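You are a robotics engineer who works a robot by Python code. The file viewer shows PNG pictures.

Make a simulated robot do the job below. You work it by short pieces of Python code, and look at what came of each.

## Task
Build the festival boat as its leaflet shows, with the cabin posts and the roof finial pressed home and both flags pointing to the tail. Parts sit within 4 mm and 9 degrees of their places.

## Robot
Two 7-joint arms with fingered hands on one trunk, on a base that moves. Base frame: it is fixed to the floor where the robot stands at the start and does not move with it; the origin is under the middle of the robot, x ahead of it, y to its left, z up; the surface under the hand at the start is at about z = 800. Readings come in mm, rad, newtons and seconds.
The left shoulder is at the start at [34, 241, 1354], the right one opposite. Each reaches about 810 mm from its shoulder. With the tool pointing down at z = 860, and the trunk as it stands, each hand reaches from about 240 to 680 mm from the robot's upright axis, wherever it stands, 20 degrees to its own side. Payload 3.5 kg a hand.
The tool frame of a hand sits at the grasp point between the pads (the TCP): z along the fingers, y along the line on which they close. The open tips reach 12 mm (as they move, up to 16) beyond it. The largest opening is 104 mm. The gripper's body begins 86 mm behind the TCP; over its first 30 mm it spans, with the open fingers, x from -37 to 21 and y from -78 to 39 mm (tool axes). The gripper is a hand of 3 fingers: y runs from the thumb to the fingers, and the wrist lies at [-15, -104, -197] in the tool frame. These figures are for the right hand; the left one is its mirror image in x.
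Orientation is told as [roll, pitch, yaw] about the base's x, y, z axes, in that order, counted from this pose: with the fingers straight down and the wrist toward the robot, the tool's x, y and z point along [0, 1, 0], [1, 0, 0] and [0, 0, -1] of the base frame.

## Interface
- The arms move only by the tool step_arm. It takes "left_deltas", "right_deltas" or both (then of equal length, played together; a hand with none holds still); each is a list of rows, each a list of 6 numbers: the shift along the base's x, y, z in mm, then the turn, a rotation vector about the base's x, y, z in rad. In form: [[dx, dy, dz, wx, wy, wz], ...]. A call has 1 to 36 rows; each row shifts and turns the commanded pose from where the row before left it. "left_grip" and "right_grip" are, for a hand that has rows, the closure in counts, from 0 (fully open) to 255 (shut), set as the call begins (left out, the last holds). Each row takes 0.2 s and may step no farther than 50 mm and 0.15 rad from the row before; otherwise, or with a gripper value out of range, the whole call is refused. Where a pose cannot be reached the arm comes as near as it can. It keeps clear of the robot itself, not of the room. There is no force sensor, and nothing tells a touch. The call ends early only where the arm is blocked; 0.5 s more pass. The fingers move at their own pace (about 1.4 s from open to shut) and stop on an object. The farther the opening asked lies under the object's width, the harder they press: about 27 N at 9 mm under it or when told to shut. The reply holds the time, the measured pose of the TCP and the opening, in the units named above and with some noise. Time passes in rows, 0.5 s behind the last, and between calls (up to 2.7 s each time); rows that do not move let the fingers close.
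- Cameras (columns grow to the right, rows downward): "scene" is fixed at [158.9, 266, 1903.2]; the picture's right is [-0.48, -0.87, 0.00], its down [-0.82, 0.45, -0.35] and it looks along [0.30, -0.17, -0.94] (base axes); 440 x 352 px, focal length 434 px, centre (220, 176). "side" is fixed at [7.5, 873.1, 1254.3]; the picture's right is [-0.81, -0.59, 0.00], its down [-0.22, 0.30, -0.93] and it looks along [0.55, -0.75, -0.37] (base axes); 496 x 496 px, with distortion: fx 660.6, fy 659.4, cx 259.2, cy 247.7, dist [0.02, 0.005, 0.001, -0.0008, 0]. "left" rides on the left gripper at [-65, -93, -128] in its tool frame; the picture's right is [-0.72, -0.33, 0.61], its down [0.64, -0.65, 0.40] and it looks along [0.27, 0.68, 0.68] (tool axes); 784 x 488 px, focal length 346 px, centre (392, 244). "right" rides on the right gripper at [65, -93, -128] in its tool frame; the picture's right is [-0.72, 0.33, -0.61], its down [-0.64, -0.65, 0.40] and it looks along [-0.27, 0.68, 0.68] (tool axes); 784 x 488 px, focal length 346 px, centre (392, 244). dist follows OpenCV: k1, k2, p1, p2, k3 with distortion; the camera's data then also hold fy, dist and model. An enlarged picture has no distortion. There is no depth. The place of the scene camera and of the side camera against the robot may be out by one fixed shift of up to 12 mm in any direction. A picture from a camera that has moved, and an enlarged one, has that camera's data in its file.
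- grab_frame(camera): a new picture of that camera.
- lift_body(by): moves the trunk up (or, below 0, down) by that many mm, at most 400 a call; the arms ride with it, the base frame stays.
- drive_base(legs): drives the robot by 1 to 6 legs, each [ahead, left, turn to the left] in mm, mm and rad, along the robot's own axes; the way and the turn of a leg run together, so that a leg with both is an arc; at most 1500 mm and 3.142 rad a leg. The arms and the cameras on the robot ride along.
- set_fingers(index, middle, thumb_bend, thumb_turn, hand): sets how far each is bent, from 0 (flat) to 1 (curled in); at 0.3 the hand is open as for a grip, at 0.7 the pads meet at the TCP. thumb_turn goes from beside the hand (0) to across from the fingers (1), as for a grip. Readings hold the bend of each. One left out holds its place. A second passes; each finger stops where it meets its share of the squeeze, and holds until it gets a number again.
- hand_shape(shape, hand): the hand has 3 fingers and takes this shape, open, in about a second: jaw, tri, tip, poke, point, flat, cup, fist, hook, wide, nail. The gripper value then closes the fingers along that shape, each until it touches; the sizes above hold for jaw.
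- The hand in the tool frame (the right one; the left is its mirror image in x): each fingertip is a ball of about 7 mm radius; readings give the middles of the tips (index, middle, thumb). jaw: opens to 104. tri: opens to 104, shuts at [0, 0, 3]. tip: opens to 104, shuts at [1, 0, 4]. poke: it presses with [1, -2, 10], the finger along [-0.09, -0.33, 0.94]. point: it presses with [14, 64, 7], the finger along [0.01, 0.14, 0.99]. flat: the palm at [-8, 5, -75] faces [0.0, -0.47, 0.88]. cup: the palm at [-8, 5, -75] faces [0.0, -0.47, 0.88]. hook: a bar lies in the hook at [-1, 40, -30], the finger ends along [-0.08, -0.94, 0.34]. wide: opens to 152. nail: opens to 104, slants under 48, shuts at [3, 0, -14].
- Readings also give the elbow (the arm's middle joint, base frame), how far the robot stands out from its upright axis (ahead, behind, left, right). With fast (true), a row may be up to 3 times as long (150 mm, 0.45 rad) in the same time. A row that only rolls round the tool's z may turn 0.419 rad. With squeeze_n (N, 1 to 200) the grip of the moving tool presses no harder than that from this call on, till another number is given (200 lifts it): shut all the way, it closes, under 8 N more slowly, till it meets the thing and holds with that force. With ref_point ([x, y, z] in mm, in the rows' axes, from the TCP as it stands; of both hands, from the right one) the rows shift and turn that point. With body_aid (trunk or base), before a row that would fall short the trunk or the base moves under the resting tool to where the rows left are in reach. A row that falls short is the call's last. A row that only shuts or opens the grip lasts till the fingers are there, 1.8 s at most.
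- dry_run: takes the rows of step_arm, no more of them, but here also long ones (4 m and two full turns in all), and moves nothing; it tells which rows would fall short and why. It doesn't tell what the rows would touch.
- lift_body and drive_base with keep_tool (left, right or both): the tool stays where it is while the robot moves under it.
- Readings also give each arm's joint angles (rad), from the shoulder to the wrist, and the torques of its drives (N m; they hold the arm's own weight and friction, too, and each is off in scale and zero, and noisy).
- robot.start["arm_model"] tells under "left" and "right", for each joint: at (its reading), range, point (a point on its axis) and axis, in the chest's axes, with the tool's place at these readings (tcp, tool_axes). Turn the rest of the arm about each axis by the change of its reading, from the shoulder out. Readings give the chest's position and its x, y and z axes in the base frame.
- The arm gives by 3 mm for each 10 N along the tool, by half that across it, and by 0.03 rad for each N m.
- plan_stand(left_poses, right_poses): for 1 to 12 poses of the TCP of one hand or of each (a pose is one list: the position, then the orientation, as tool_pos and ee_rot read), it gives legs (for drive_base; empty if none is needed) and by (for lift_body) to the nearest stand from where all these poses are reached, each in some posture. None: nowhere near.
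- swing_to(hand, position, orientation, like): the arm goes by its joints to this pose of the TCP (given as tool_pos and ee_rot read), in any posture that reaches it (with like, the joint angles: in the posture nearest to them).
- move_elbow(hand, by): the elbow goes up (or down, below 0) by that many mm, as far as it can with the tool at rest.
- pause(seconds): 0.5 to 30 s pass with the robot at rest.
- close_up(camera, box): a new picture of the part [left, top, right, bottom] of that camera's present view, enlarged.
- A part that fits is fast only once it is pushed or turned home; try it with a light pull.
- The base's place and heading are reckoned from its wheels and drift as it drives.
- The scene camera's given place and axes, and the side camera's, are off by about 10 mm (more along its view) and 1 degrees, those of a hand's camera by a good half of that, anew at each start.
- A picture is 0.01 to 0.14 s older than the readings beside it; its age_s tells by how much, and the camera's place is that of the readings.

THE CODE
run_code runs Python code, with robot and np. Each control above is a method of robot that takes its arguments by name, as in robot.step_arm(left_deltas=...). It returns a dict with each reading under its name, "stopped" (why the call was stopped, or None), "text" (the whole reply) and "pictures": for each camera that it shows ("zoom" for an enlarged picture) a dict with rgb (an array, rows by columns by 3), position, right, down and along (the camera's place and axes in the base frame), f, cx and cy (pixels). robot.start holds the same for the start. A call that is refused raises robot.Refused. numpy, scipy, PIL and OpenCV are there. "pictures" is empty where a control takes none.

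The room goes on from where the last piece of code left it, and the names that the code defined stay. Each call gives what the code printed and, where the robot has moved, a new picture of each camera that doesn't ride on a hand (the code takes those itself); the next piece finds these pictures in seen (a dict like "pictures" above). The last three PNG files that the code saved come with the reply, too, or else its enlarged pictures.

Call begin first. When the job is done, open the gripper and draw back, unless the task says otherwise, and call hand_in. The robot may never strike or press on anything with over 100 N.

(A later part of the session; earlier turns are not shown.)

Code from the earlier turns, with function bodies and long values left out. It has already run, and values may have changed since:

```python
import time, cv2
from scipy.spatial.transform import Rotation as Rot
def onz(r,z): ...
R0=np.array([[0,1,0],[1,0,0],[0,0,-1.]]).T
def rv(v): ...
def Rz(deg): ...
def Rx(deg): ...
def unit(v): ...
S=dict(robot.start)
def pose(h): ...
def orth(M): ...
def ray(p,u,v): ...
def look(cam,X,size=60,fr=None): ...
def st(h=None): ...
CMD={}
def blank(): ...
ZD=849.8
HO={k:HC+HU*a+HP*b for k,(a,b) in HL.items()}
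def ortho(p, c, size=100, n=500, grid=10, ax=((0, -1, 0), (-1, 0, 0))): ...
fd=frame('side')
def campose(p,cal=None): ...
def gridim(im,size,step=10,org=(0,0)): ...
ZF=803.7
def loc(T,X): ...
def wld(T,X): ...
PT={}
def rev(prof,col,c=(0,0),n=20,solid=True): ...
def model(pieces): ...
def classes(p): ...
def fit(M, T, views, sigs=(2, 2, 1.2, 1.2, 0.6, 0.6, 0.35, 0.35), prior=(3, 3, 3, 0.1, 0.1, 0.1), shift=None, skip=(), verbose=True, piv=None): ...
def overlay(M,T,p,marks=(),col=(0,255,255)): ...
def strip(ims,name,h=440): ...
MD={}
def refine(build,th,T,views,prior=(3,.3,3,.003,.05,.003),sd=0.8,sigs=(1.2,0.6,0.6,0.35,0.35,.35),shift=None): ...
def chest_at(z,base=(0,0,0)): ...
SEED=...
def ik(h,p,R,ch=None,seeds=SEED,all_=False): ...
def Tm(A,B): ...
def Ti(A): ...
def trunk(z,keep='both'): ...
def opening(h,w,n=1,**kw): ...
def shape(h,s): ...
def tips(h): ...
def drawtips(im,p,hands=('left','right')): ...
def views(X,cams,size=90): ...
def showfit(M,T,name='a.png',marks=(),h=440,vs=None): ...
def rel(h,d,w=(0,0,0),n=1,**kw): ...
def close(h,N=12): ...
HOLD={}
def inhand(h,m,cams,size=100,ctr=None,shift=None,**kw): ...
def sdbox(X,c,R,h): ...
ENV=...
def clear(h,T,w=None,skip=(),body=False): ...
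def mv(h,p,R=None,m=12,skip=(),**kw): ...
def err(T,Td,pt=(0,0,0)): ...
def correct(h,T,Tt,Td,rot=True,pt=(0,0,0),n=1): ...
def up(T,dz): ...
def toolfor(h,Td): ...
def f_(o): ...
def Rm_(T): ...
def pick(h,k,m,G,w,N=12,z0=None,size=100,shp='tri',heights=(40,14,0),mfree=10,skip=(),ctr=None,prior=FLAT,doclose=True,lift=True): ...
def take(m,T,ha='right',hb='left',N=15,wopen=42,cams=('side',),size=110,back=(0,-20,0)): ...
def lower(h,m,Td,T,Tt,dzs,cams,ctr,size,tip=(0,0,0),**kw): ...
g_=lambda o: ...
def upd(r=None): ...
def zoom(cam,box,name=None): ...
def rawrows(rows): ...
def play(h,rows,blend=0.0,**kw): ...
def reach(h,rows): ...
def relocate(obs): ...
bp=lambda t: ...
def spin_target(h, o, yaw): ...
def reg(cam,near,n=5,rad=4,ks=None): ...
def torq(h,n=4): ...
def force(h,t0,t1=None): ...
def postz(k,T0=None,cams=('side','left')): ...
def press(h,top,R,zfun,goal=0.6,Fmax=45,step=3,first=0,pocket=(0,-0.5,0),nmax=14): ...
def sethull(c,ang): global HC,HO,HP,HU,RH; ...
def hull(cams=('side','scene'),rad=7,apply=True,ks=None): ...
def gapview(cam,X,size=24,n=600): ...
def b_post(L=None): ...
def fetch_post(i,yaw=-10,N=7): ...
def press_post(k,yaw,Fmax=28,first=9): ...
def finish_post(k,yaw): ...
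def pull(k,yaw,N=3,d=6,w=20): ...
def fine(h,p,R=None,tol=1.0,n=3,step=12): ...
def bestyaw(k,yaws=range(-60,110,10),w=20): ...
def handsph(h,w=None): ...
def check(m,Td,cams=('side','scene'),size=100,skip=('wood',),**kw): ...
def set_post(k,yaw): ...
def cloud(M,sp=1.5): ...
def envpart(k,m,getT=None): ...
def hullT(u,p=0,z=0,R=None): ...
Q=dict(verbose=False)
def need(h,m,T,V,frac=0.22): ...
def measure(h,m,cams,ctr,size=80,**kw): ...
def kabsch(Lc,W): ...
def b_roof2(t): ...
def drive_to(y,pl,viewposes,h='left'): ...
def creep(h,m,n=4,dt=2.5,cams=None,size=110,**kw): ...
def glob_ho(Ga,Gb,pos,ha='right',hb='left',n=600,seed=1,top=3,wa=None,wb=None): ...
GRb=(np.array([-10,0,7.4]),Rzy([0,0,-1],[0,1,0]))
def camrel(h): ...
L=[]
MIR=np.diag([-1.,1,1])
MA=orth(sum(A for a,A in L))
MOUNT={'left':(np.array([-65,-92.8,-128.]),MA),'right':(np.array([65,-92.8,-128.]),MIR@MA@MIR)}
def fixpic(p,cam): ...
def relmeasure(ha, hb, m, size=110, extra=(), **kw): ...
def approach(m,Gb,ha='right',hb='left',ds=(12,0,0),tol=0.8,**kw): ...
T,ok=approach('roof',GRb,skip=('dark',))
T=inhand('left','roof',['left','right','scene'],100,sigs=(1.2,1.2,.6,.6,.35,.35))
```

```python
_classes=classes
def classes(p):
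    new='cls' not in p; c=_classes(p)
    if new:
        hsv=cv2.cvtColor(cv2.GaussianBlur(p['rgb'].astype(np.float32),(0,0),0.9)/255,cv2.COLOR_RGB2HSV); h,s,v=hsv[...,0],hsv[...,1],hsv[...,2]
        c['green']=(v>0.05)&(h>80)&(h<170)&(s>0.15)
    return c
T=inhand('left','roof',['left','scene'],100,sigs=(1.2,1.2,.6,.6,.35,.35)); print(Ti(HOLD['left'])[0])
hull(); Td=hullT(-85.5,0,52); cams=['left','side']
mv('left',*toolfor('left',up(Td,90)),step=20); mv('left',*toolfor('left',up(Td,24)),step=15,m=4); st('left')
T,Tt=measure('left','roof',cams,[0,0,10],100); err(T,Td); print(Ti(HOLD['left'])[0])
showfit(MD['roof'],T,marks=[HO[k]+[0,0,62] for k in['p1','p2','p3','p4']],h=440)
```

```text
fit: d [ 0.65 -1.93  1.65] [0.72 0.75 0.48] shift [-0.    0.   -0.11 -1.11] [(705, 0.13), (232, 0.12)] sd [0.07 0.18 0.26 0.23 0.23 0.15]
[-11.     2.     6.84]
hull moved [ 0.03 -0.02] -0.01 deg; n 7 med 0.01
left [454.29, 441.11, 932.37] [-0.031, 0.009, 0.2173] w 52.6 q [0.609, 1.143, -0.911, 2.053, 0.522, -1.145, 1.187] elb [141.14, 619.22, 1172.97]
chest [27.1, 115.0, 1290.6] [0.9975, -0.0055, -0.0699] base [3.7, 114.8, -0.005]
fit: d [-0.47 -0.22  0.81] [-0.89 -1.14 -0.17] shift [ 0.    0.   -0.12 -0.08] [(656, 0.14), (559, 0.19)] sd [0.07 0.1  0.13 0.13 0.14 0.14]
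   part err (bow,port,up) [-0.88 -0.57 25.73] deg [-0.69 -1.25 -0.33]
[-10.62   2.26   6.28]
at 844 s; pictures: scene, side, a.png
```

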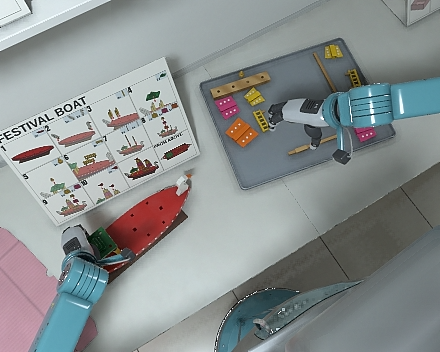

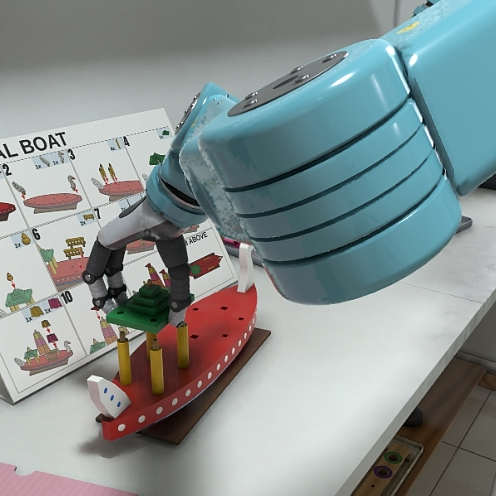

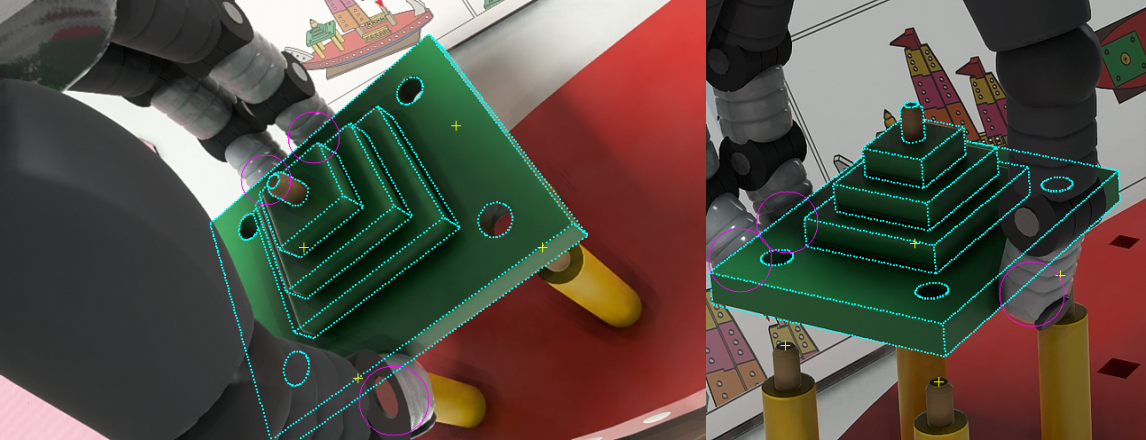

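```python
def align(h,m,Td,T,Tt,L,cams,ctr,size,gap=2.2,tol=0.55,n=6,tip=None,atol=1.2,**kw):
    tip=[0,0,-L] if tip is None else tip
    correct(h,T,Tt,up(Td,L+gap+0.5),pt=tip)
    for i in range(n):
        T,Tt=measure(h,m,cams,ctr,size,**kw); e,a=err(T,Td,tip); r=np.hypot(*e[:2])
        if r<tol+0.06*i and np.abs(a).max()<atol: return T,Tt,True
        if i==n-1: break
        if np.abs(a).max()>0.75*atol: correct(h,T,Tt,up(Td,L+gap),pt=tip)
        else: rel(h,(wld(up(Td,L+gap),tip)-wld(T,tip))*(0.7 if r<1.6 else 0.9))
    return T,Tt,False
T,Tt,ok=align('left','roof',Td,T,Tt,10,cams,[0,0,10],100,tip=[0,0,0],gap=2.2,atol=0.9,**Q)
if ok: T,Tt,ok=lower('left','roof',Td,T,Tt,[6,2,-0.8],cams,[0,0,10],100,**Q)
showfit(MD['roof'],T,h=400); print(ok)
```

```text
part err (bow,port,up) [-0.11 -0.72 11.42] deg [-0.16 -0.03  0.24]
   part err (bow,port,up) [-0.53 -0.36 11.51] deg [-0.07 -0.01  0.18]
   part err (bow,port,up) [-0.63  0.24 11.95] deg [-0.15  0.06  0.23]
   part err (bow,port,up) [-0.36  0.75 12.31] deg [-0.11  0.08  0.23]
   part err (bow,port,up) [ 0.22  0.37 12.32] deg [-0.11  0.01  0.22]
   part err (bow,port,up) [ 0.51 -0.55  6.15] deg [-0.05  0.53  0.11]
   part err (bow,port,up) [ 0.38 -0.42  4.05] deg [0.32 1.55 0.23]
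   not going down
False
at 848 s; pictures: scene, side, a.png
```

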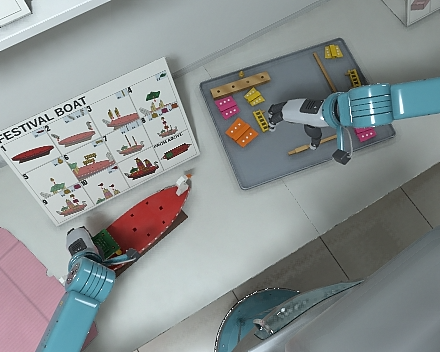

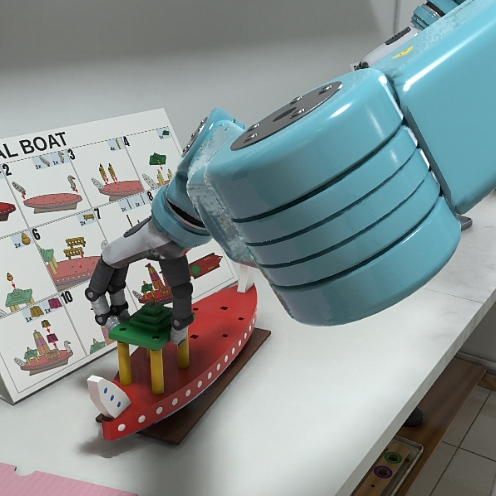

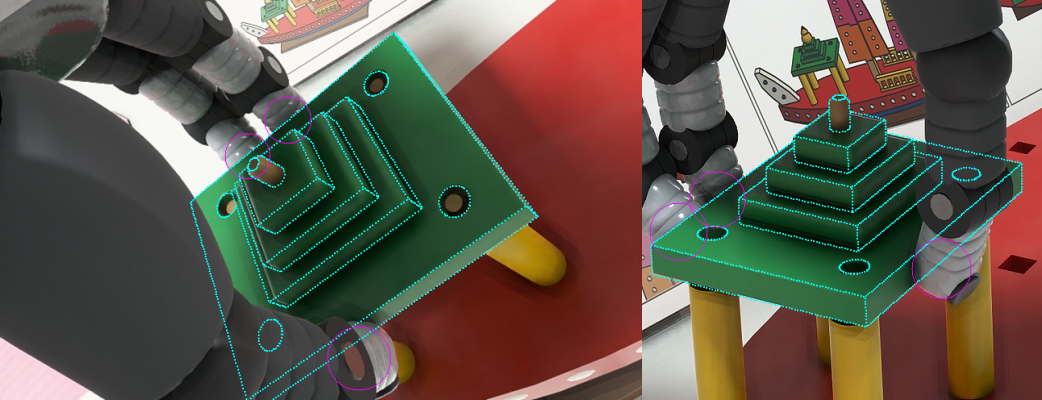

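```python
rel('left',[0,0,1.0]); opening('left',76,3); rel('left',[0,0,50],n=6); hull(); Td=hullT(-85.5,0,52)
T=check('roof',Td,cams=('left','side'),skip=()); showfit(MD['roof'],T,h=400)
```

```text
hull moved [0.01 0.03] -0.02 deg; n 11 med 0.02
   part err (bow,port,up) [ 0.15 -0.43  0.1 ] deg [-0.47  0.48  0.19]
at 852 s; pictures: scene, side, a.png
```

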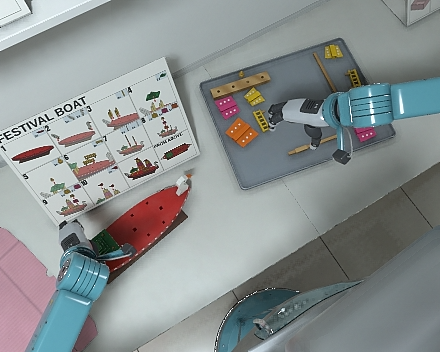

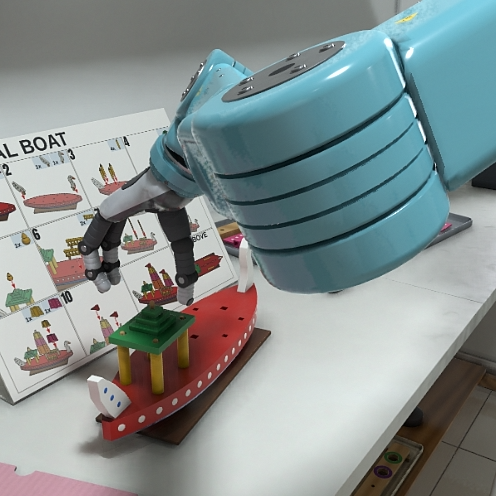

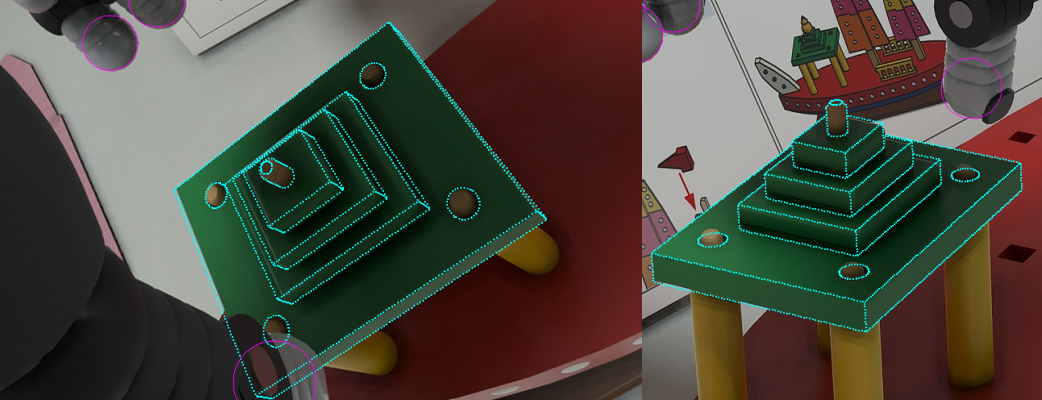

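```python
envpart('roofT','roof',lambda:hullT(-85.5,0,52))
mv('left',pose('left')[0]+[0,0,60],m=5); mv('left',[400,560,1080],Rz(0)@R0)
mv('right',[560,-150,1000],Rz(20)@R0); trunk(1150); mv('right',[700,-190,900],Rz(30)@R0); st()
X=np.array([762,-123,818.]); V=views(X,['right','side','scene'],45)
def elev(v,X,size=44,n=528,z0=0): return gridim(ortho(v,X,size,n,ax=(np.cross(unit((X-campose(v)[0])*[1,1,0]),[0,0,1]),(0,0,-1))),size,2,(0,z0))
strip([V[0]['rgb'],elev(V[1],X,z0=818-ZF),V[2]['rgb']],'a.png',500)
```

```text
right err [ 0.15  0.93 -3.43] [-0.19  0.18  0.3 ] deg
left [399.56, 558.29, 1079.47] [0.004, 0.001, 0.0013] w 75.6 q [0.944, 2.023, -0.539, 2.143, 1.772, -1.012, 0.367] elb [20.44, 634.19, 1251.57]
right [699.06, -189.03, 900.07] [0.001, -0.006, 0.5133] w 80.9 q [1.628, 0.656, -1.524, 0.888, 1.74, -0.876, -0.379] elb [336.79, -290.23, 1118.67]
chest [64.5, 114.7, 1151.6] [0.9846, -0.0054, -0.1748] base [3.7, 114.8, -0.005]
at 861 s; pictures: scene, side, a.png
```

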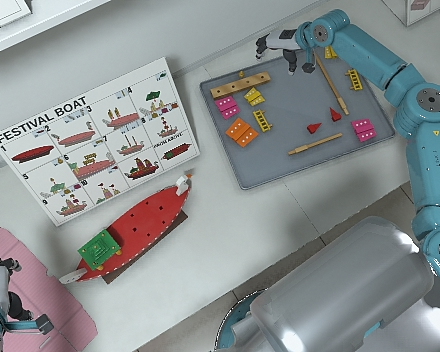

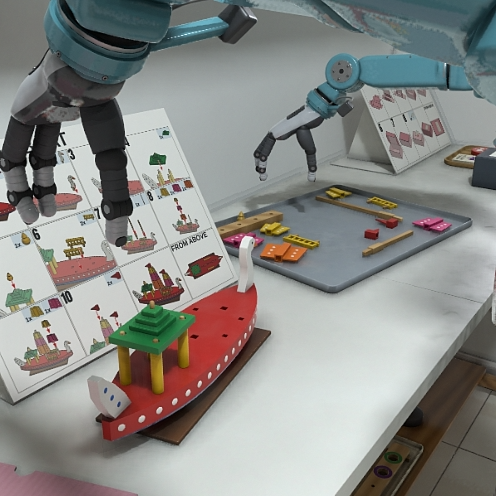

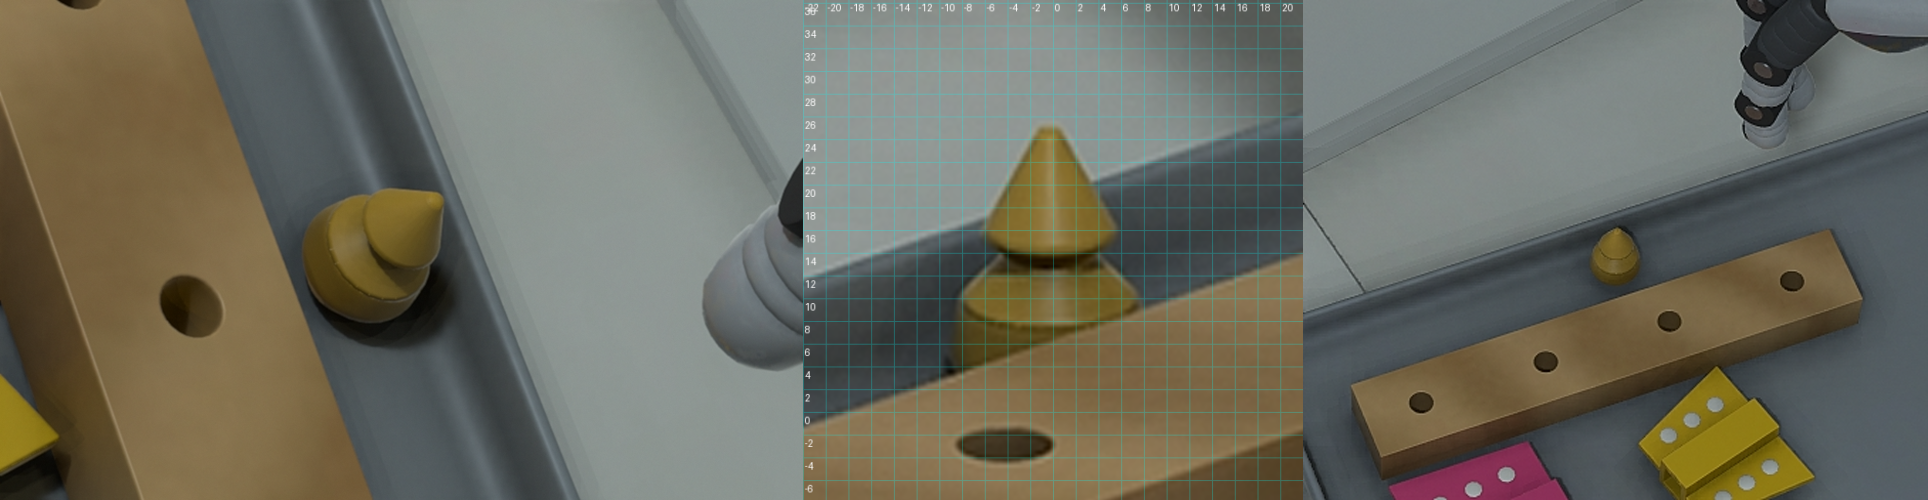

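```python
def b_fin(t): return model([rev([(t[0],0),(t[1],t[2]),(t[3],t[4]),(t[5],t[6]),(t[7],t[8]),(t[9],t[10])],'gold',n=24)])
thF,T=refine(b_fin,[6.8,8.5,4.5,8,9.7,4.6,14.3,5.8,16,1,25],(np.array([762.3,-122.6,ZF]),np.eye(3)),V,prior=(2,2,.1,.002,.002,1e-4),sd=.5,shift=[1,0,0.1]); MD['fin']=b_fin(thF); PT['fin']=T; showfit(MD['fin'],T,'b.png',h=300)
sv=V[2]; s_=352/500
hc=np.array([onz(ray(sv,(u-1303)*s_,v*s_),819.8) for u,v in[(1352,384),(1830,230),(1862,297),(1382,457)]]); print(hc)
hu=unit(hc[1]-hc[0]); hn=np.cross([0,0,1],hu); print(hu,hn,(T[0]-hc[0])@hn)
c0=T[0]; ims=[gridim(ortho(v,[c0[0],c0[1],z],70,420,ax=(hu,-hn)),70,5) for v,z in[(fit.views[0],816),(fit.views[2],816),(fit.views[1],816)]]
strip(ims,'a.png',420)
HOLC=hc.mean(0)-[0,0,8]; HOLR=np.column_stack([hu,hn,[0,0,1]]); ENV['holder']=lambda X:sdbox(X,HOLC,HOLR,np.array([np.linalg.norm(hc[1]-hc[0])/2,abs((hc[3]-hc[0])@hn)/2,8.]))
```

```text
[ 5.63  8.42  4.41  7.85 10.12  4.31 14.2   5.82 16.29  0.79 24.99] med 0.11474530169707814 [ 762.09 -122.48  803.74]
[[ 756.94  -17.22  819.8 ]
 [ 732.45 -189.76  819.8 ]
 [ 704.22 -185.82  819.8 ]
 [ 727.27  -12.92  819.8 ]]
[-0.14 -0.99  0.  ] [ 0.99 -0.14  0.  ] 19.887948294443138
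at 861 s; pictures: b.png, a.png
```

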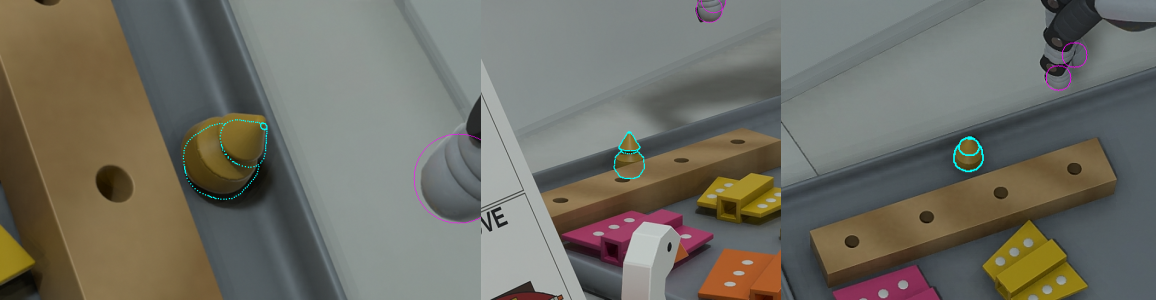

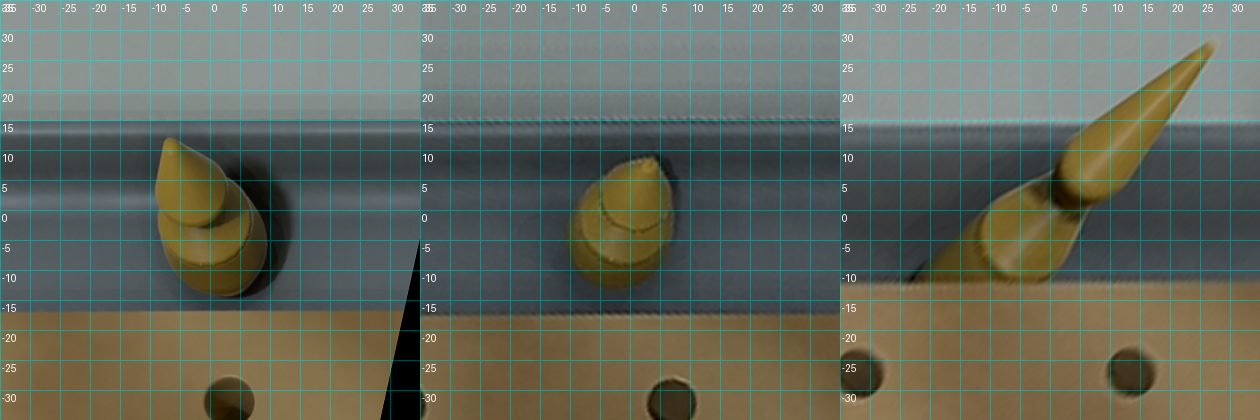

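```python
rc_=PT['fin'][0]+hn*13.7; rc_[2]=810; ENV['rim0']=lambda X:sdbox(X,rc_+hu*100,HOLR,np.array([225,1.7,6.]))
shape('right','tip'); opening('right',25,2)
def finpose(yaw,t):
    R=Rz(yaw)@Rx(t)@R0 if False else Rz(yaw)@Rx(-t)@R0
    return PT['fin'][0]+[0,0,7.9]-R@np.array([0,0,3.6]),R
print(finpose(82,20)[1][:,2])
for yaw in[82,74]:
  for t in[10,20,28]:
    T_=finpose(yaw,t); print(yaw,t,clear('right',T_,25,skip=('table',))[:2],[(by,z,g_(ik('right',*T_,chest_at(z,(3,by,0)),SEED[:2]))) for by in(115,20) for z in(1100,1060)])
blank()
```

```text
[ 0.34 -0.05 -0.94]
82 10 (4.3, 'rim0') [(115, 1100, None), (115, 1060, None), (20, 1100, None), (20, 1060, None)]
82 20 (4.3, 'rim0') [(115, 1100, None), (115, 1060, (0.16, 416, 1029)), (20, 1100, None), (20, 1060, (0.44, 415, 1000))]
82 28 (2.6, 'holder') [(115, 1100, (0.39, 389, 1018)), (115, 1060, (0.73, 389, 967)), (20, 1100, (0.55, 390, 1005)), (20, 1060, (0.74, 400, 976))]
74 10 (1.6, 'rim0') [(115, 1100, None), (115, 1060, None), (20, 1100, None), (20, 1060, None)]
74 20 (1.5, 'rim0') [(115, 1100, None), (115, 1060, (0.57, 401, 986)), (20, 1100, (0.16, 403, 1048)), (20, 1060, (0.66, 409, 990))]
74 28 (1.5, 'rim0') [(115, 1100, (0.65, 375, 994)), (115, 1060, (0.88, 381, 971)), (20, 1100, (0.68, 387, 1005)), (20, 1060, (0.78, 397, 975))]
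at 865 s; pictures: scene, side, a.png
```

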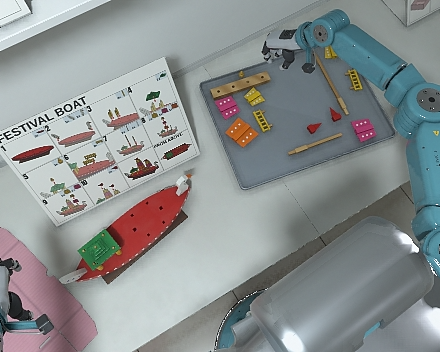

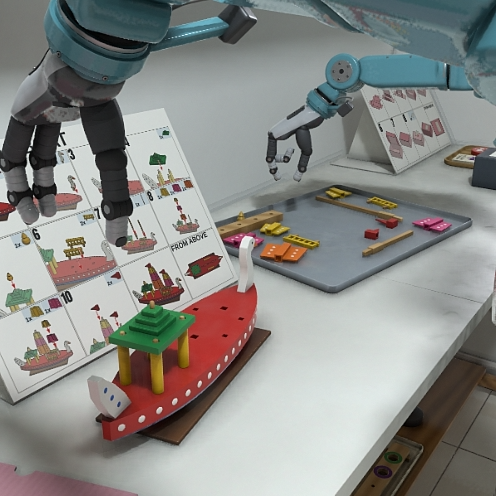

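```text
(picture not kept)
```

```python
Tp=finpose(79,26); print(clear('right',Tp,25,skip=('table',)))
trunk(1085); st()
Gf=Tm(Ti(PT['fin']),Tp); UPF=(2,2,.2,.002,.002,1e-4)
pick('right','fin','fin',Gf,25,N=5,size=50,shp='tip',heights=(35,14,0),prior=UPF,doclose=False)
print(S['right_fingertips'],Ti(HOLD['right'])[0],Gf[0]); v=look('side',PT['fin'][0]+[0,0,15],50,fd)
strip([pick.ims[-1],drawtips(v['rgb'].copy(),v)],'a.png',440)
```

```text
(3.2, 'rim0', (0, 20, 4))
left [400.26, 558.69, 1079.97] [0.004, 0.0, 0.0013] w 75.6 q [1.037, 2.096, -0.358, 2.063, 1.965, -1.18, 0.283] elb [31.44, 621.09, 1198.47]
right [699.06, -189.23, 900.27] [-0.002, -0.003, 0.5223] w 24.6 q [1.861, 0.78, -1.574, 1.119, 1.723, -0.969, -0.23] elb [342.99, -319.03, 1086.67]
chest [91.4, 114.0, 1083.0] [0.969, -0.0053, -0.247] base [3.7, 114.8, -0.005]
 at 35 part seen off by [-1.7   0.87 -0.02] 0.0 deg; edges 112 / 114 tool [ 0.    0.17 35.79]
right err [-1.18  2.25  1.79] [ 0.2   0.42 -0.37] deg
 at 14 part seen off by [-0.96  0.86  0.  ] 0.0 deg; edges 95 / 114 tool [-1.   -0.43 13.79]
 at 0 part seen off by [0.91 1.86 0.04] 0.0 deg; edges 85 / 115 tool [-0.6   0.97  2.39]
[[0.6, 19.1, 4.1], [-8.4, -3.9, -46.1], [-1.3, -20.9, 4.0]] [-3.04 -0.59 13.49] [-1.54  0.3  11.14]
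at 877 s; pictures: scene, side, a.png
```

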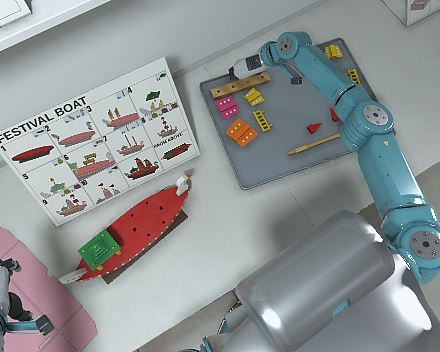

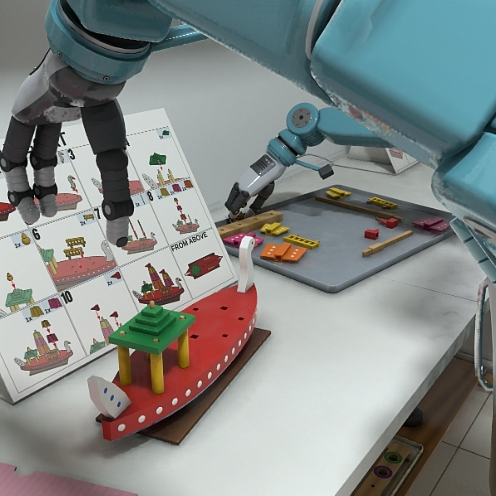

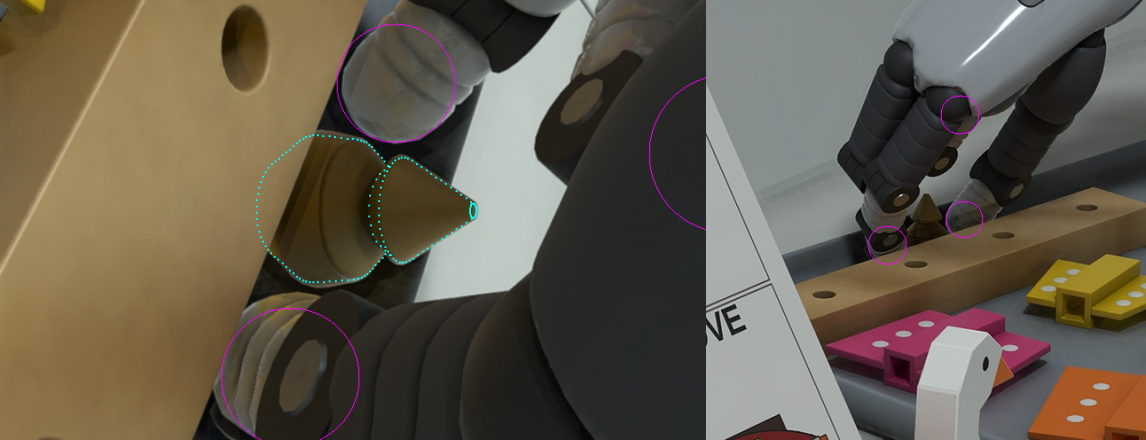

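```python
t0=torq('right',3); rel('right',[1.0,0.5,-2.2],n=2); print(force('right',t0,torq('right',2)),pose('right')[0]-Tp[0])
V=views(PT['fin'][0]+[0,0,12],['right'],50); T=fit(MD['fin'],PT['fin'],V,prior=(2,2,2,.002,.002,1e-4)); print(loc(T,tips('right'))[[0,2]])
HOLD['right']=Tm(Ti(pose('right')),T); close('right',5)
rel('right',[-1,0,10],n=4); rel('right',[-3,0,15],n=3); print(S['right_gripper_width'],S['right_fingertips'])
T=inhand('right','fin',['right','side'],50,prior=(2,2,2,.15,.15,1e-4)); print(T[1][:,2],loc(T,tips('right'))[[0,2]]); showfit(MD['fin'],T,h=440)
```

```text
[-1.39  0.09  3.55] [0.   1.77 1.19]
fit: d [-1.38  2.06 -0.69] [-0.  0. -0.] shift  [(78, 0.2)] sd [1.35 0.73 0.86 0.11 0.11 0.01]
[[  5.59  19.26   9.28]
 [ -4.   -20.23   9.76]]
right closed 5.7 [[-0.4, 13.0, 4.4], [-8.7, -3.1, -52.6], [-0.2, -12.6, 3.4]]
4.9 [[0.2, 12.0, 5.0], [-9.2, -3.1, -54.4], [0.0, -14.4, 2.9]]
fit: d [-1.01 -0.39  0.02] [-3.53  2.84 -0.  ] shift [-0.   -0.   -0.01 -0.24] [(78, 0.1), (67, 0.16)] sd [0.56 0.33 0.39 0.97 1.21 0.01]
[0.05 0.06 1.  ] [[  5.21  11.88   9.4 ]
 [ -0.67 -13.94   9.5 ]]
at 884 s; pictures: scene, side, a.png
```

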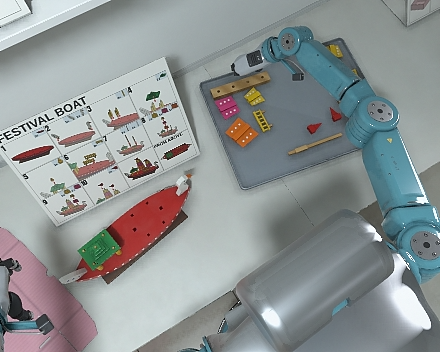

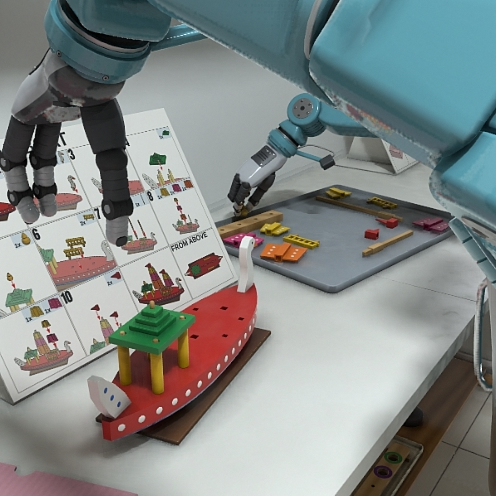

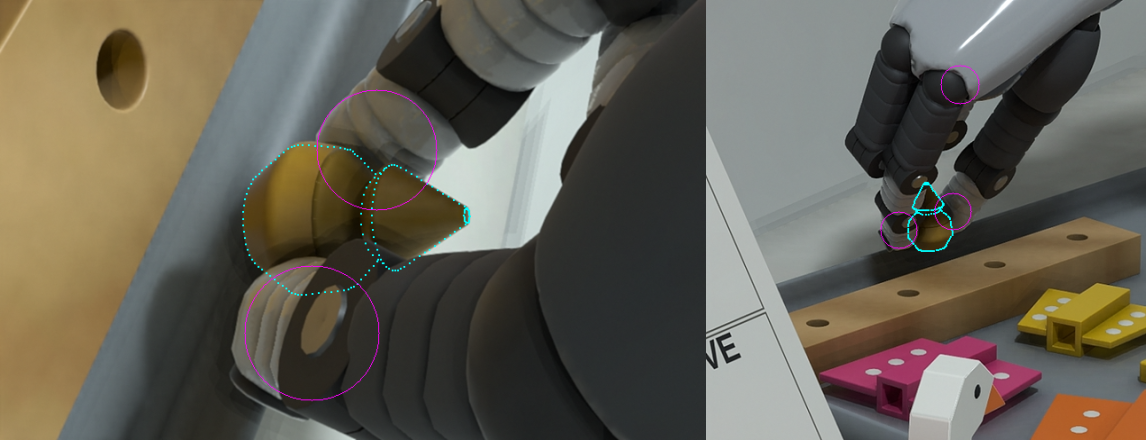

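```python
def upright(T,o,dyaw=0):
    z=T[1][:,2]; ax=np.cross(z,[0,0,1]); return np.array(o,float),Rz(dyaw)@rv(unit(ax)*np.arcsin(np.linalg.norm(ax)))@T[1]
Td=upright(T,[505,-35,ZF],-20)
mv('right',*toolfor('right',up(Td,32)),step=20,m=8)
T=inhand('right','fin',['right','side'],50,prior=(2,2,2,.15,.15,1e-4)); need('right','fin',T,fit.views); print(T[0]-Td[0],T[1][:,2],S['right_gripper_width'])
Td=upright(T,[505,-35,ZF])
fine('right',*toolfor('right',up(Td,8)))
T=inhand('right','fin',['right','side'],50,prior=(2,2,2,.15,.15,1e-4)); print(T[0]-Td[0],T[1][:,2]); showfit(MD['fin'],T,'b.png',h=300)
rel('right',[0,0,ZF-T[0][2]-0.3],n=5); opening('right',30,2,squeeze_n=5); rel('right',[0,0,40],n=5)
V=views(Td[0]+[0,0,12],['right','side'],50); PT['fin']=fit(MD['fin'],(Td[0],np.eye(3)),V,prior=(3,3,.2,.002,.002,1e-4),shift=[0.8,0]); showfit(MD['fin'],PT['fin'],h=300); print(PT['fin'][0])
```

```text
Traceback (most recent call last):
  File "code103", line 5, in <module>
    mv('right',*toolfor('right',up(Td,32)),step=20,m=8)
    ~~^^^^^^^^^^^^^^^^^^^^^^^^^^^^^^^^^^^^^^^^^^^^^^^^^
  File "code38", line 36, in mv
    if c[0]<m: raise RuntimeError('clearance %s'%(c,))
               ^^^^^^^^^^^^^^^^^^^^^^^^^^^^^^^^^^^^^^^
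RuntimeError: clearance (7.7, 'holder', (0, 10, 4))
at 884 s; pictures: none, as the robot has not moved
```

```python
rel('right',[-3,0,10],n=2)
mv('right',*toolfor('right',up(Td,38)),step=20,m=8)
T=inhand('right','fin',['right','side'],50,prior=(2,2,2,.15,.15,1e-4)); need('right','fin',T,fit.views); print(T[0]-Td[0],T[1][:,2],S['right_gripper_width'])
Td=upright(T,[505,-35,ZF])
fine('right',*toolfor('right',up(Td,8)))
T=inhand('right','fin',['right','side'],50,prior=(2,2,2,.15,.15,1e-4)); print(T[0]-Td[0],T[1][:,2]); showfit(MD['fin'],T,'b.png',h=300)
rel('right',[0,0,ZF-T[0][2]-0.3],n=5); opening('right',30,2,squeeze_n=5); rel('right',[0,0,40],n=5)
V=views(Td[0]+[0,0,12],['right','side'],50); PT['fin']=fit(MD['fin'],(Td[0],np.eye(3)),V,prior=(3,3,.2,.002,.002,1e-4),shift=[0.8,0]); showfit(MD['fin'],PT['fin'],h=300); print(PT['fin'][0])
```

```text
right err [ 1.06 -3.16 -4.59] [ 0.    0.32 -0.23] deg
fit: d [-0.04  0.3  -0.88] [-0.6  -0.67 -0.  ] shift [-0.   -0.   -0.01  0.13] [(73, 0.11), (82, 0.17)] sd [0.61 0.37 0.37 0.92 1.3  0.01]
[ 1.12 -3.01 32.53] [-0.    0.01  1.  ] 2.2
fit: d [-0.76 -0.51  0.57] [-0.35  0.61 -0.  ] shift [-0.   -0.    0.19 -0.17] [(67, 0.14), (76, 0.13)] sd [0.61 0.38 0.38 1.05 1.29 0.01]
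[-0.08  0.17  8.7 ] [0.01 0.01 1.  ]
fit: d [ 1.16 -0.88  0.13] [ 0. -0. -0.] shift [-0.34 -0.78  0.   -0.  ] [(109, 0.13), (107, 0.16)] sd [0.25 0.4  0.17 0.11 0.11 0.01]
[506.16 -35.88 803.83]
at 897 s; pictures: scene, side, b.png, a.png
```

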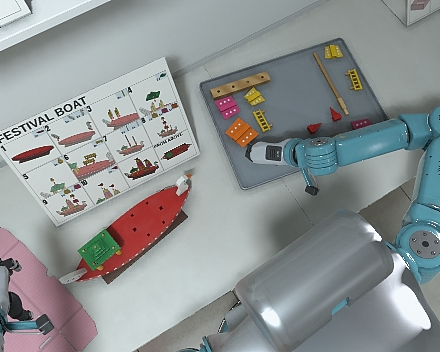

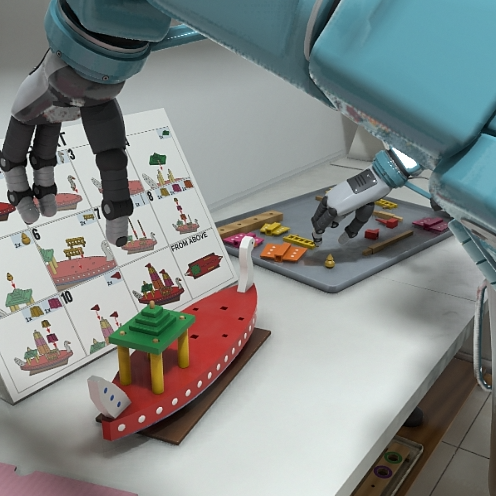

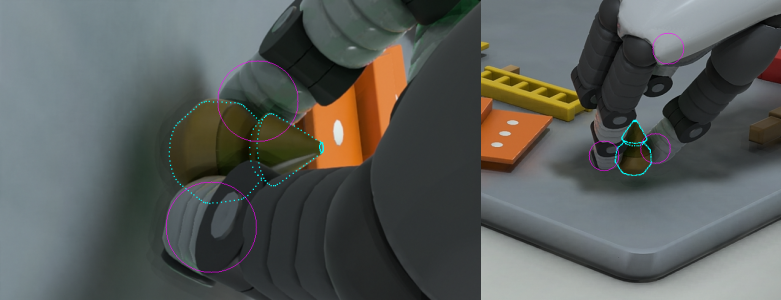

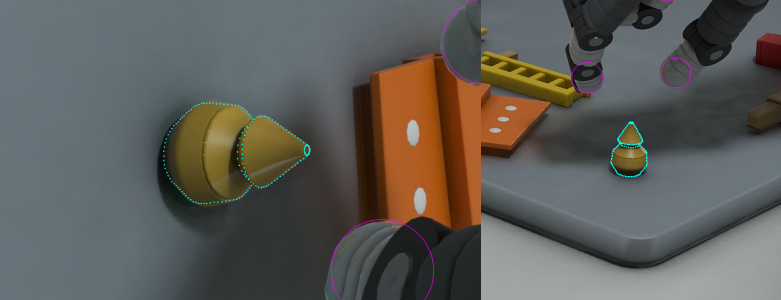

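```python
mv('right',[480,-200,980],Rz(30)@R0); mv('right',[450,-330,1000],Rz(0)@R0); trunk(1190)
PT['fin']=(PT['fin'][0],Rz(-35)); GF=(np.array([-1.0,0,11.2]),R0); print(f_(ik('left',*Tm(PT['fin'],GF))))
mv('left',[420,300,1060],Rz(-15)@R0); mv('left',[480,60,1000],Rz(-35)@R0)
pick('left','fin','fin',GF,32,N=6,size=50,heights=(35,14,0),prior=UPF,lift=False)
rel('left',[0,0,12],n=3); PF=dict(prior=(2,2,2,.15,.15,1e-4))
for i in range(3):
    T=inhand('left','fin',['left','side'],50,verbose=False,**PF); print(T[1][:,2],loc(T,tips('left')).round(1).tolist()); upd(robot.pause(seconds=2))
showfit(MD['fin'],T,h=360)
```

```text
(0.3, [1.12, -0.1, -1.39, 1.21, 0.51, -1.07, 0.76], [322.0, 295.0, 1029.0])
left err [-0.91 -1.69  2.47] [-0.13  0.02  0.01] deg
 at 35 part seen off by [-2.75 -0.31 -0.  ] 0.0 deg; edges 102 / 104 tool [-0.02 -0.27 34.44]
 at 14 part seen off by [-2.67  1.16 -0.01] 0.0 deg; edges 107 / 113 tool [-1.12  0.73 13.54]
 at 0 part seen off by [-3.12  0.02 -0.02] 0.0 deg; edges 96 / 113 tool [-2.52 -0.87  0.74]
left closed 6.8 [[-8.6, 6.9, 4.4], [7.9, 10.2, 4.5], [-0.2, -14.5, 3.3]]
[ 0.09 -0.01  1.  ] [[9.6, -9.6, 7.9], [13.1, 6.9, 9.2], [-12.2, -1.7, 8.1]]
[ 0.1  -0.02  1.  ] [[9.8, -9.7, 7.8], [11.9, 7.7, 9.6], [-12.0, -1.8, 7.6]]
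[ 0.08 -0.01  1.  ] [[9.9, -9.8, 7.8], [12.1, 7.7, 9.7], [-11.9, -1.9, 8.1]]
at 927 s; pictures: scene, side, a.png
```

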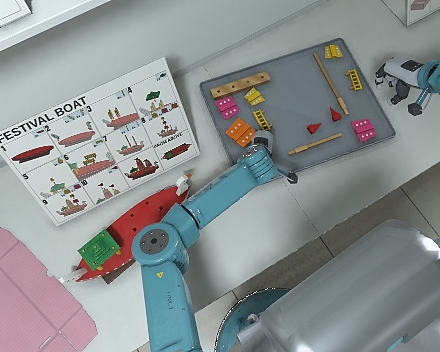

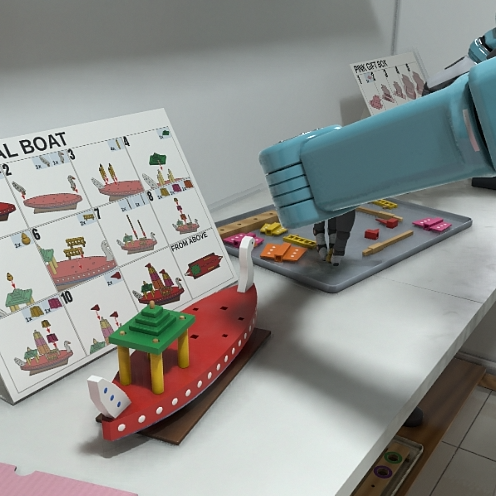

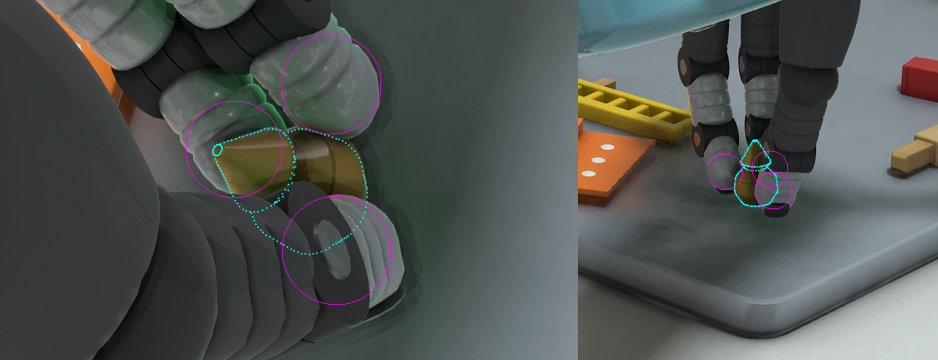

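```python
rel('left',[0,0,60],n=4); mv('left',[460,100,1010],Rz(-20)@R0,step=25); trunk(1270)
hull(); TR=check('roof',hullT(-85.5,0,52),cams=('side','scene'),skip=())
PEG=wld(TR,[0,0,28.8]); PEG[2]=ZD+52+28.8
Td=spin_target('left',PEG,0)
mv('left',*toolfor('left',up(Td,90)),step=25); mv('left',*toolfor('left',up(Td,24)),step=15,m=4); st('left')
cams=['left','side']; PF=dict(prior=(2,2,2,.1,.1,1e-4))
T,Tt=measure('left','fin',cams,[0,0,0],60,near=HO['m1'],**PF); err(T,Td); Vf=fit.views
TR2=fit(MD['roof'],TR,Vf,prior=(1,1,.3,.005,.005,.01)); print(wld(TR2,[0,0,28.8])-PEG)
strip([overlay(MD['roof'],TR2,{**v,'rgb':overlay(MD['fin'],T,v)},col=(255,255,0)) for v in Vf],'a.png',480)
```

```text
hull moved [-0.02 -0.03] 0.03 deg; n 4 med 0.0
   part err (bow,port,up) [ 0.46 -0.14 -0.06] deg [-0.37  0.53  0.16]
left [458.09, 426.31, 964.97] [0.038, -0.077, 0.0023] w 5.4 q [1.148, 1.279, -1.433, 2.183, 0.56, -1.037, 1.183] elb [154.54, 634.62, 1216.37]
chest [31.6, 115.7, 1271.7] [0.9967, -0.0054, -0.0806] base [3.7, 114.8, -0.005]
fit: d [ 0.52 -0.24 -0.85] [ 0.76  0.44 -0.  ] shift [ 0.    0.   -0.03 -0.03] [(72, 0.16), (92, 0.17)] sd [0.24 0.16 0.18 0.85 1.11 0.01]
   part err (bow,port,up) [ 0.67  2.09 23.07] deg [-0.17  1.01  0.12]
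fit: d [-0.43 -0.32  0.23] [-0.02  0.12  0.13] shift  [(498, 0.27), (448, 0.16)] sd [0.07 0.09 0.09 0.13 0.14 0.2 ]
[-0.39  0.31  0.18]
at 937 s; pictures: scene, side, a.png
```

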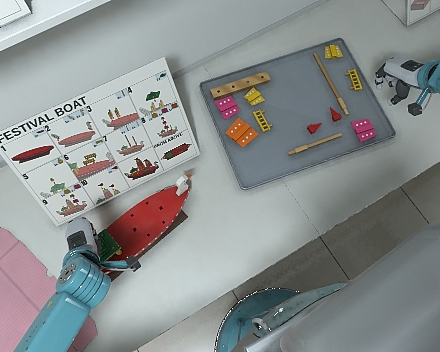

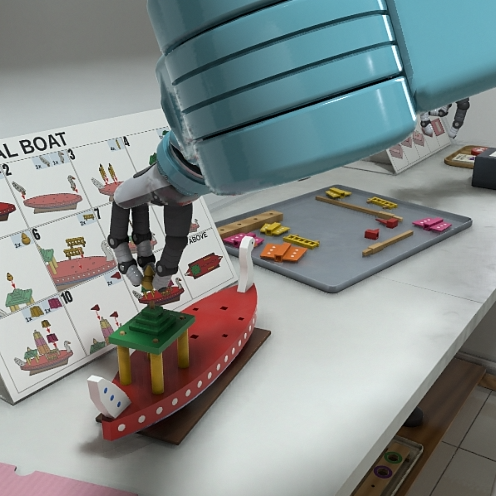

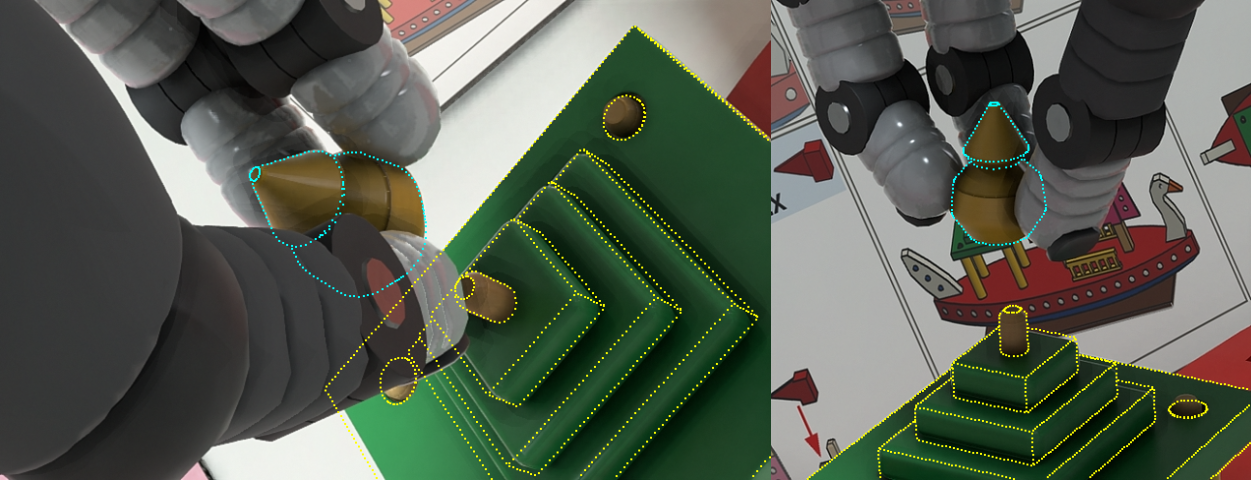

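```python
PEG=PEG+0.8*(wld(TR2,[0,0,28.8])-PEG); Td=spin_target('left',PEG,0); PF=dict(prior=(2,2,2,.03,.03,1e-4),verbose=False,near=HO['m1'])
T,Tt,ok=align('left','fin',Td,T,Tt,8.2,cams,[0,0,5],60,tip=[0,0,0],gap=2.0,atol=2.5,tol=0.45,**PF)
if ok: T,Tt,ok=lower('left','fin',Td,T,Tt,[5,2,-0.5],cams,[0,0,5],60,**PF)
showfit(MD['fin'],T,h=400); print(ok,S['left_gripper_width'])
```

```text
part err (bow,port,up) [-1.04  0.37 10.02] deg [-0.18  0.27  0.15]
   part err (bow,port,up) [ 0.37 -0.31  9.43] deg [-0.12  0.44  0.15]
   part err (bow,port,up) [-0.19 -0.32  6.15] deg [-0.17  0.37  0.13]
   part err (bow,port,up) [ 0.06 -0.48  2.47] deg [-0.37  0.17  0.14]
   part err (bow,port,up) [ 0.08 -0.47  0.02] deg [-0.38  0.19  0.15]
True 5.4
at 941 s; pictures: scene, side, a.png
```

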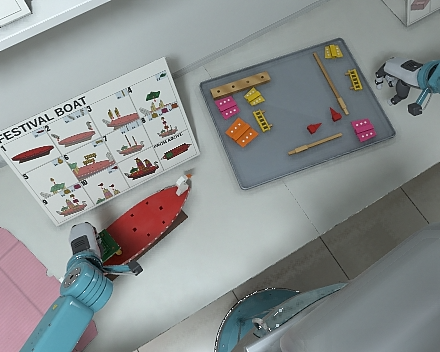

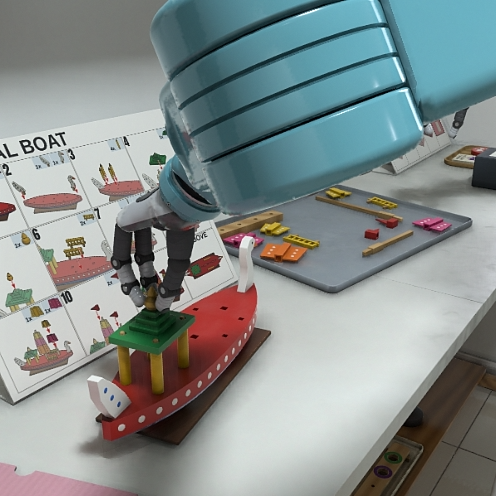

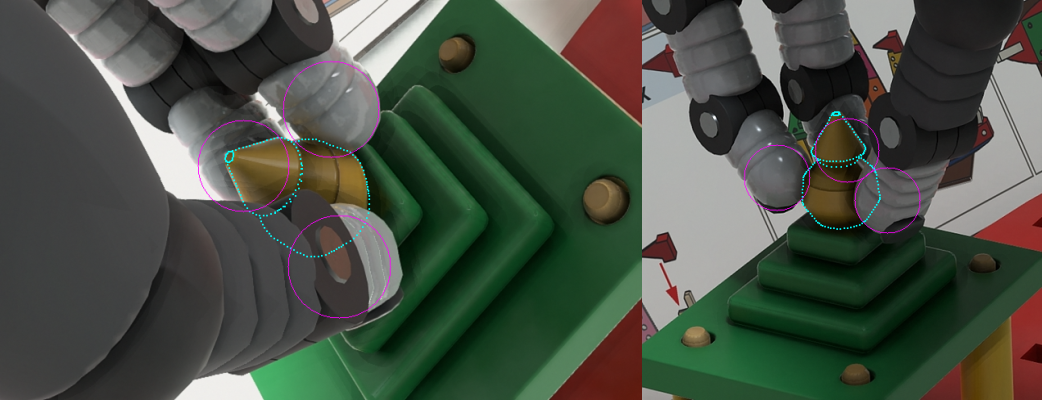

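```python
t0=torq('left',2); rel('left',[0,0,-3],n=3); print(force('left',t0).round(1)); rel('left',[0,0,3.5],n=2)
opening('left',26,2); rel('left',[0,0,6.5],n=3); t0=torq('left',3); close('left',14); z0=CMD['left'][0][2]
def finz():
    V=views(PEG,['left','side'],70); V[0]['D']=reg('left',HO['m1'])
    Tr=fit(MD['roof'],TR2,V,prior=(1,1,2,.03,.03,.01),verbose=False); Tf=fit(MD['fin'],(wld(Tr,[0,0,28.8]),np.eye(3)),V,prior=(1,1,2,.02,.02,1e-4),verbose=False)
    finz.im=[overlay(MD['fin'],Tf,v) for v in V]; return 'roof z %.2f finial over roof %.2f'%(Tr[0][2]-ZD-52,loc(Tr,Tf[0])[2]-28.8)
print(finz(),pose('left')[0]-PEG)
for i in range(6):
    rel('left',[0,0,-2.5],n=2); F=force('left',t0); print(F.round(0),(pose('left')[0]-PEG).round(1))
    if F[2]>15 or pose('left')[0][2]-PEG[2]<11: break
print(finz()); im=finz.im
rel('left',[0,0,z0-CMD['left'][0][2]],n=5); close('left',4)
for i in range(2):
    rel('left',[0,0,1.8],n=2); print(finz(),force('left',t0).round(1),(pose('left')[0]-PEG).round(1))
strip([im[1]]+finz.im,'a.png',380)
```

```text
[-3.3  0.6  7. ]
left closed 1.8 [[-8.2, 2.6, 3.2], [7.6, 9.6, 4.7], [0.1, -10.7, 2.5]]
roof z 0.27 finial over roof 0.05 [-0.87 -0.08 19.03]
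[1. 2. 6.] [-0.8 -0.3 18.7]
[-2.  2. 11.] [ 1.6 -1.2 19.8]
[-3.  2. 16.] [ 1.7 -1.2 19.5]
roof z 0.18 finial over roof 0.08
left closed 3.6 [[-9.1, 3.3, 3.1], [8.8, 9.4, 4.2], [0.1, -11.9, 3.1]]
roof z 0.85 finial over roof 0.04 [ 1.2 -0.1 -1.5] [ 0.  -1.9 20. ]
reg left ['m1', 'r1', 'r3', 'r2', 'r4'] [ 2.19 -1.71 -0.66] [ 1.28 -0.09  0.48] rms 0.01
roof z 2.24 finial over roof 0.26 [ 2.7 -0.2 -3.1] [-0.9 -0.9 22.4]
at 956 s; pictures: scene, side, a.png
```

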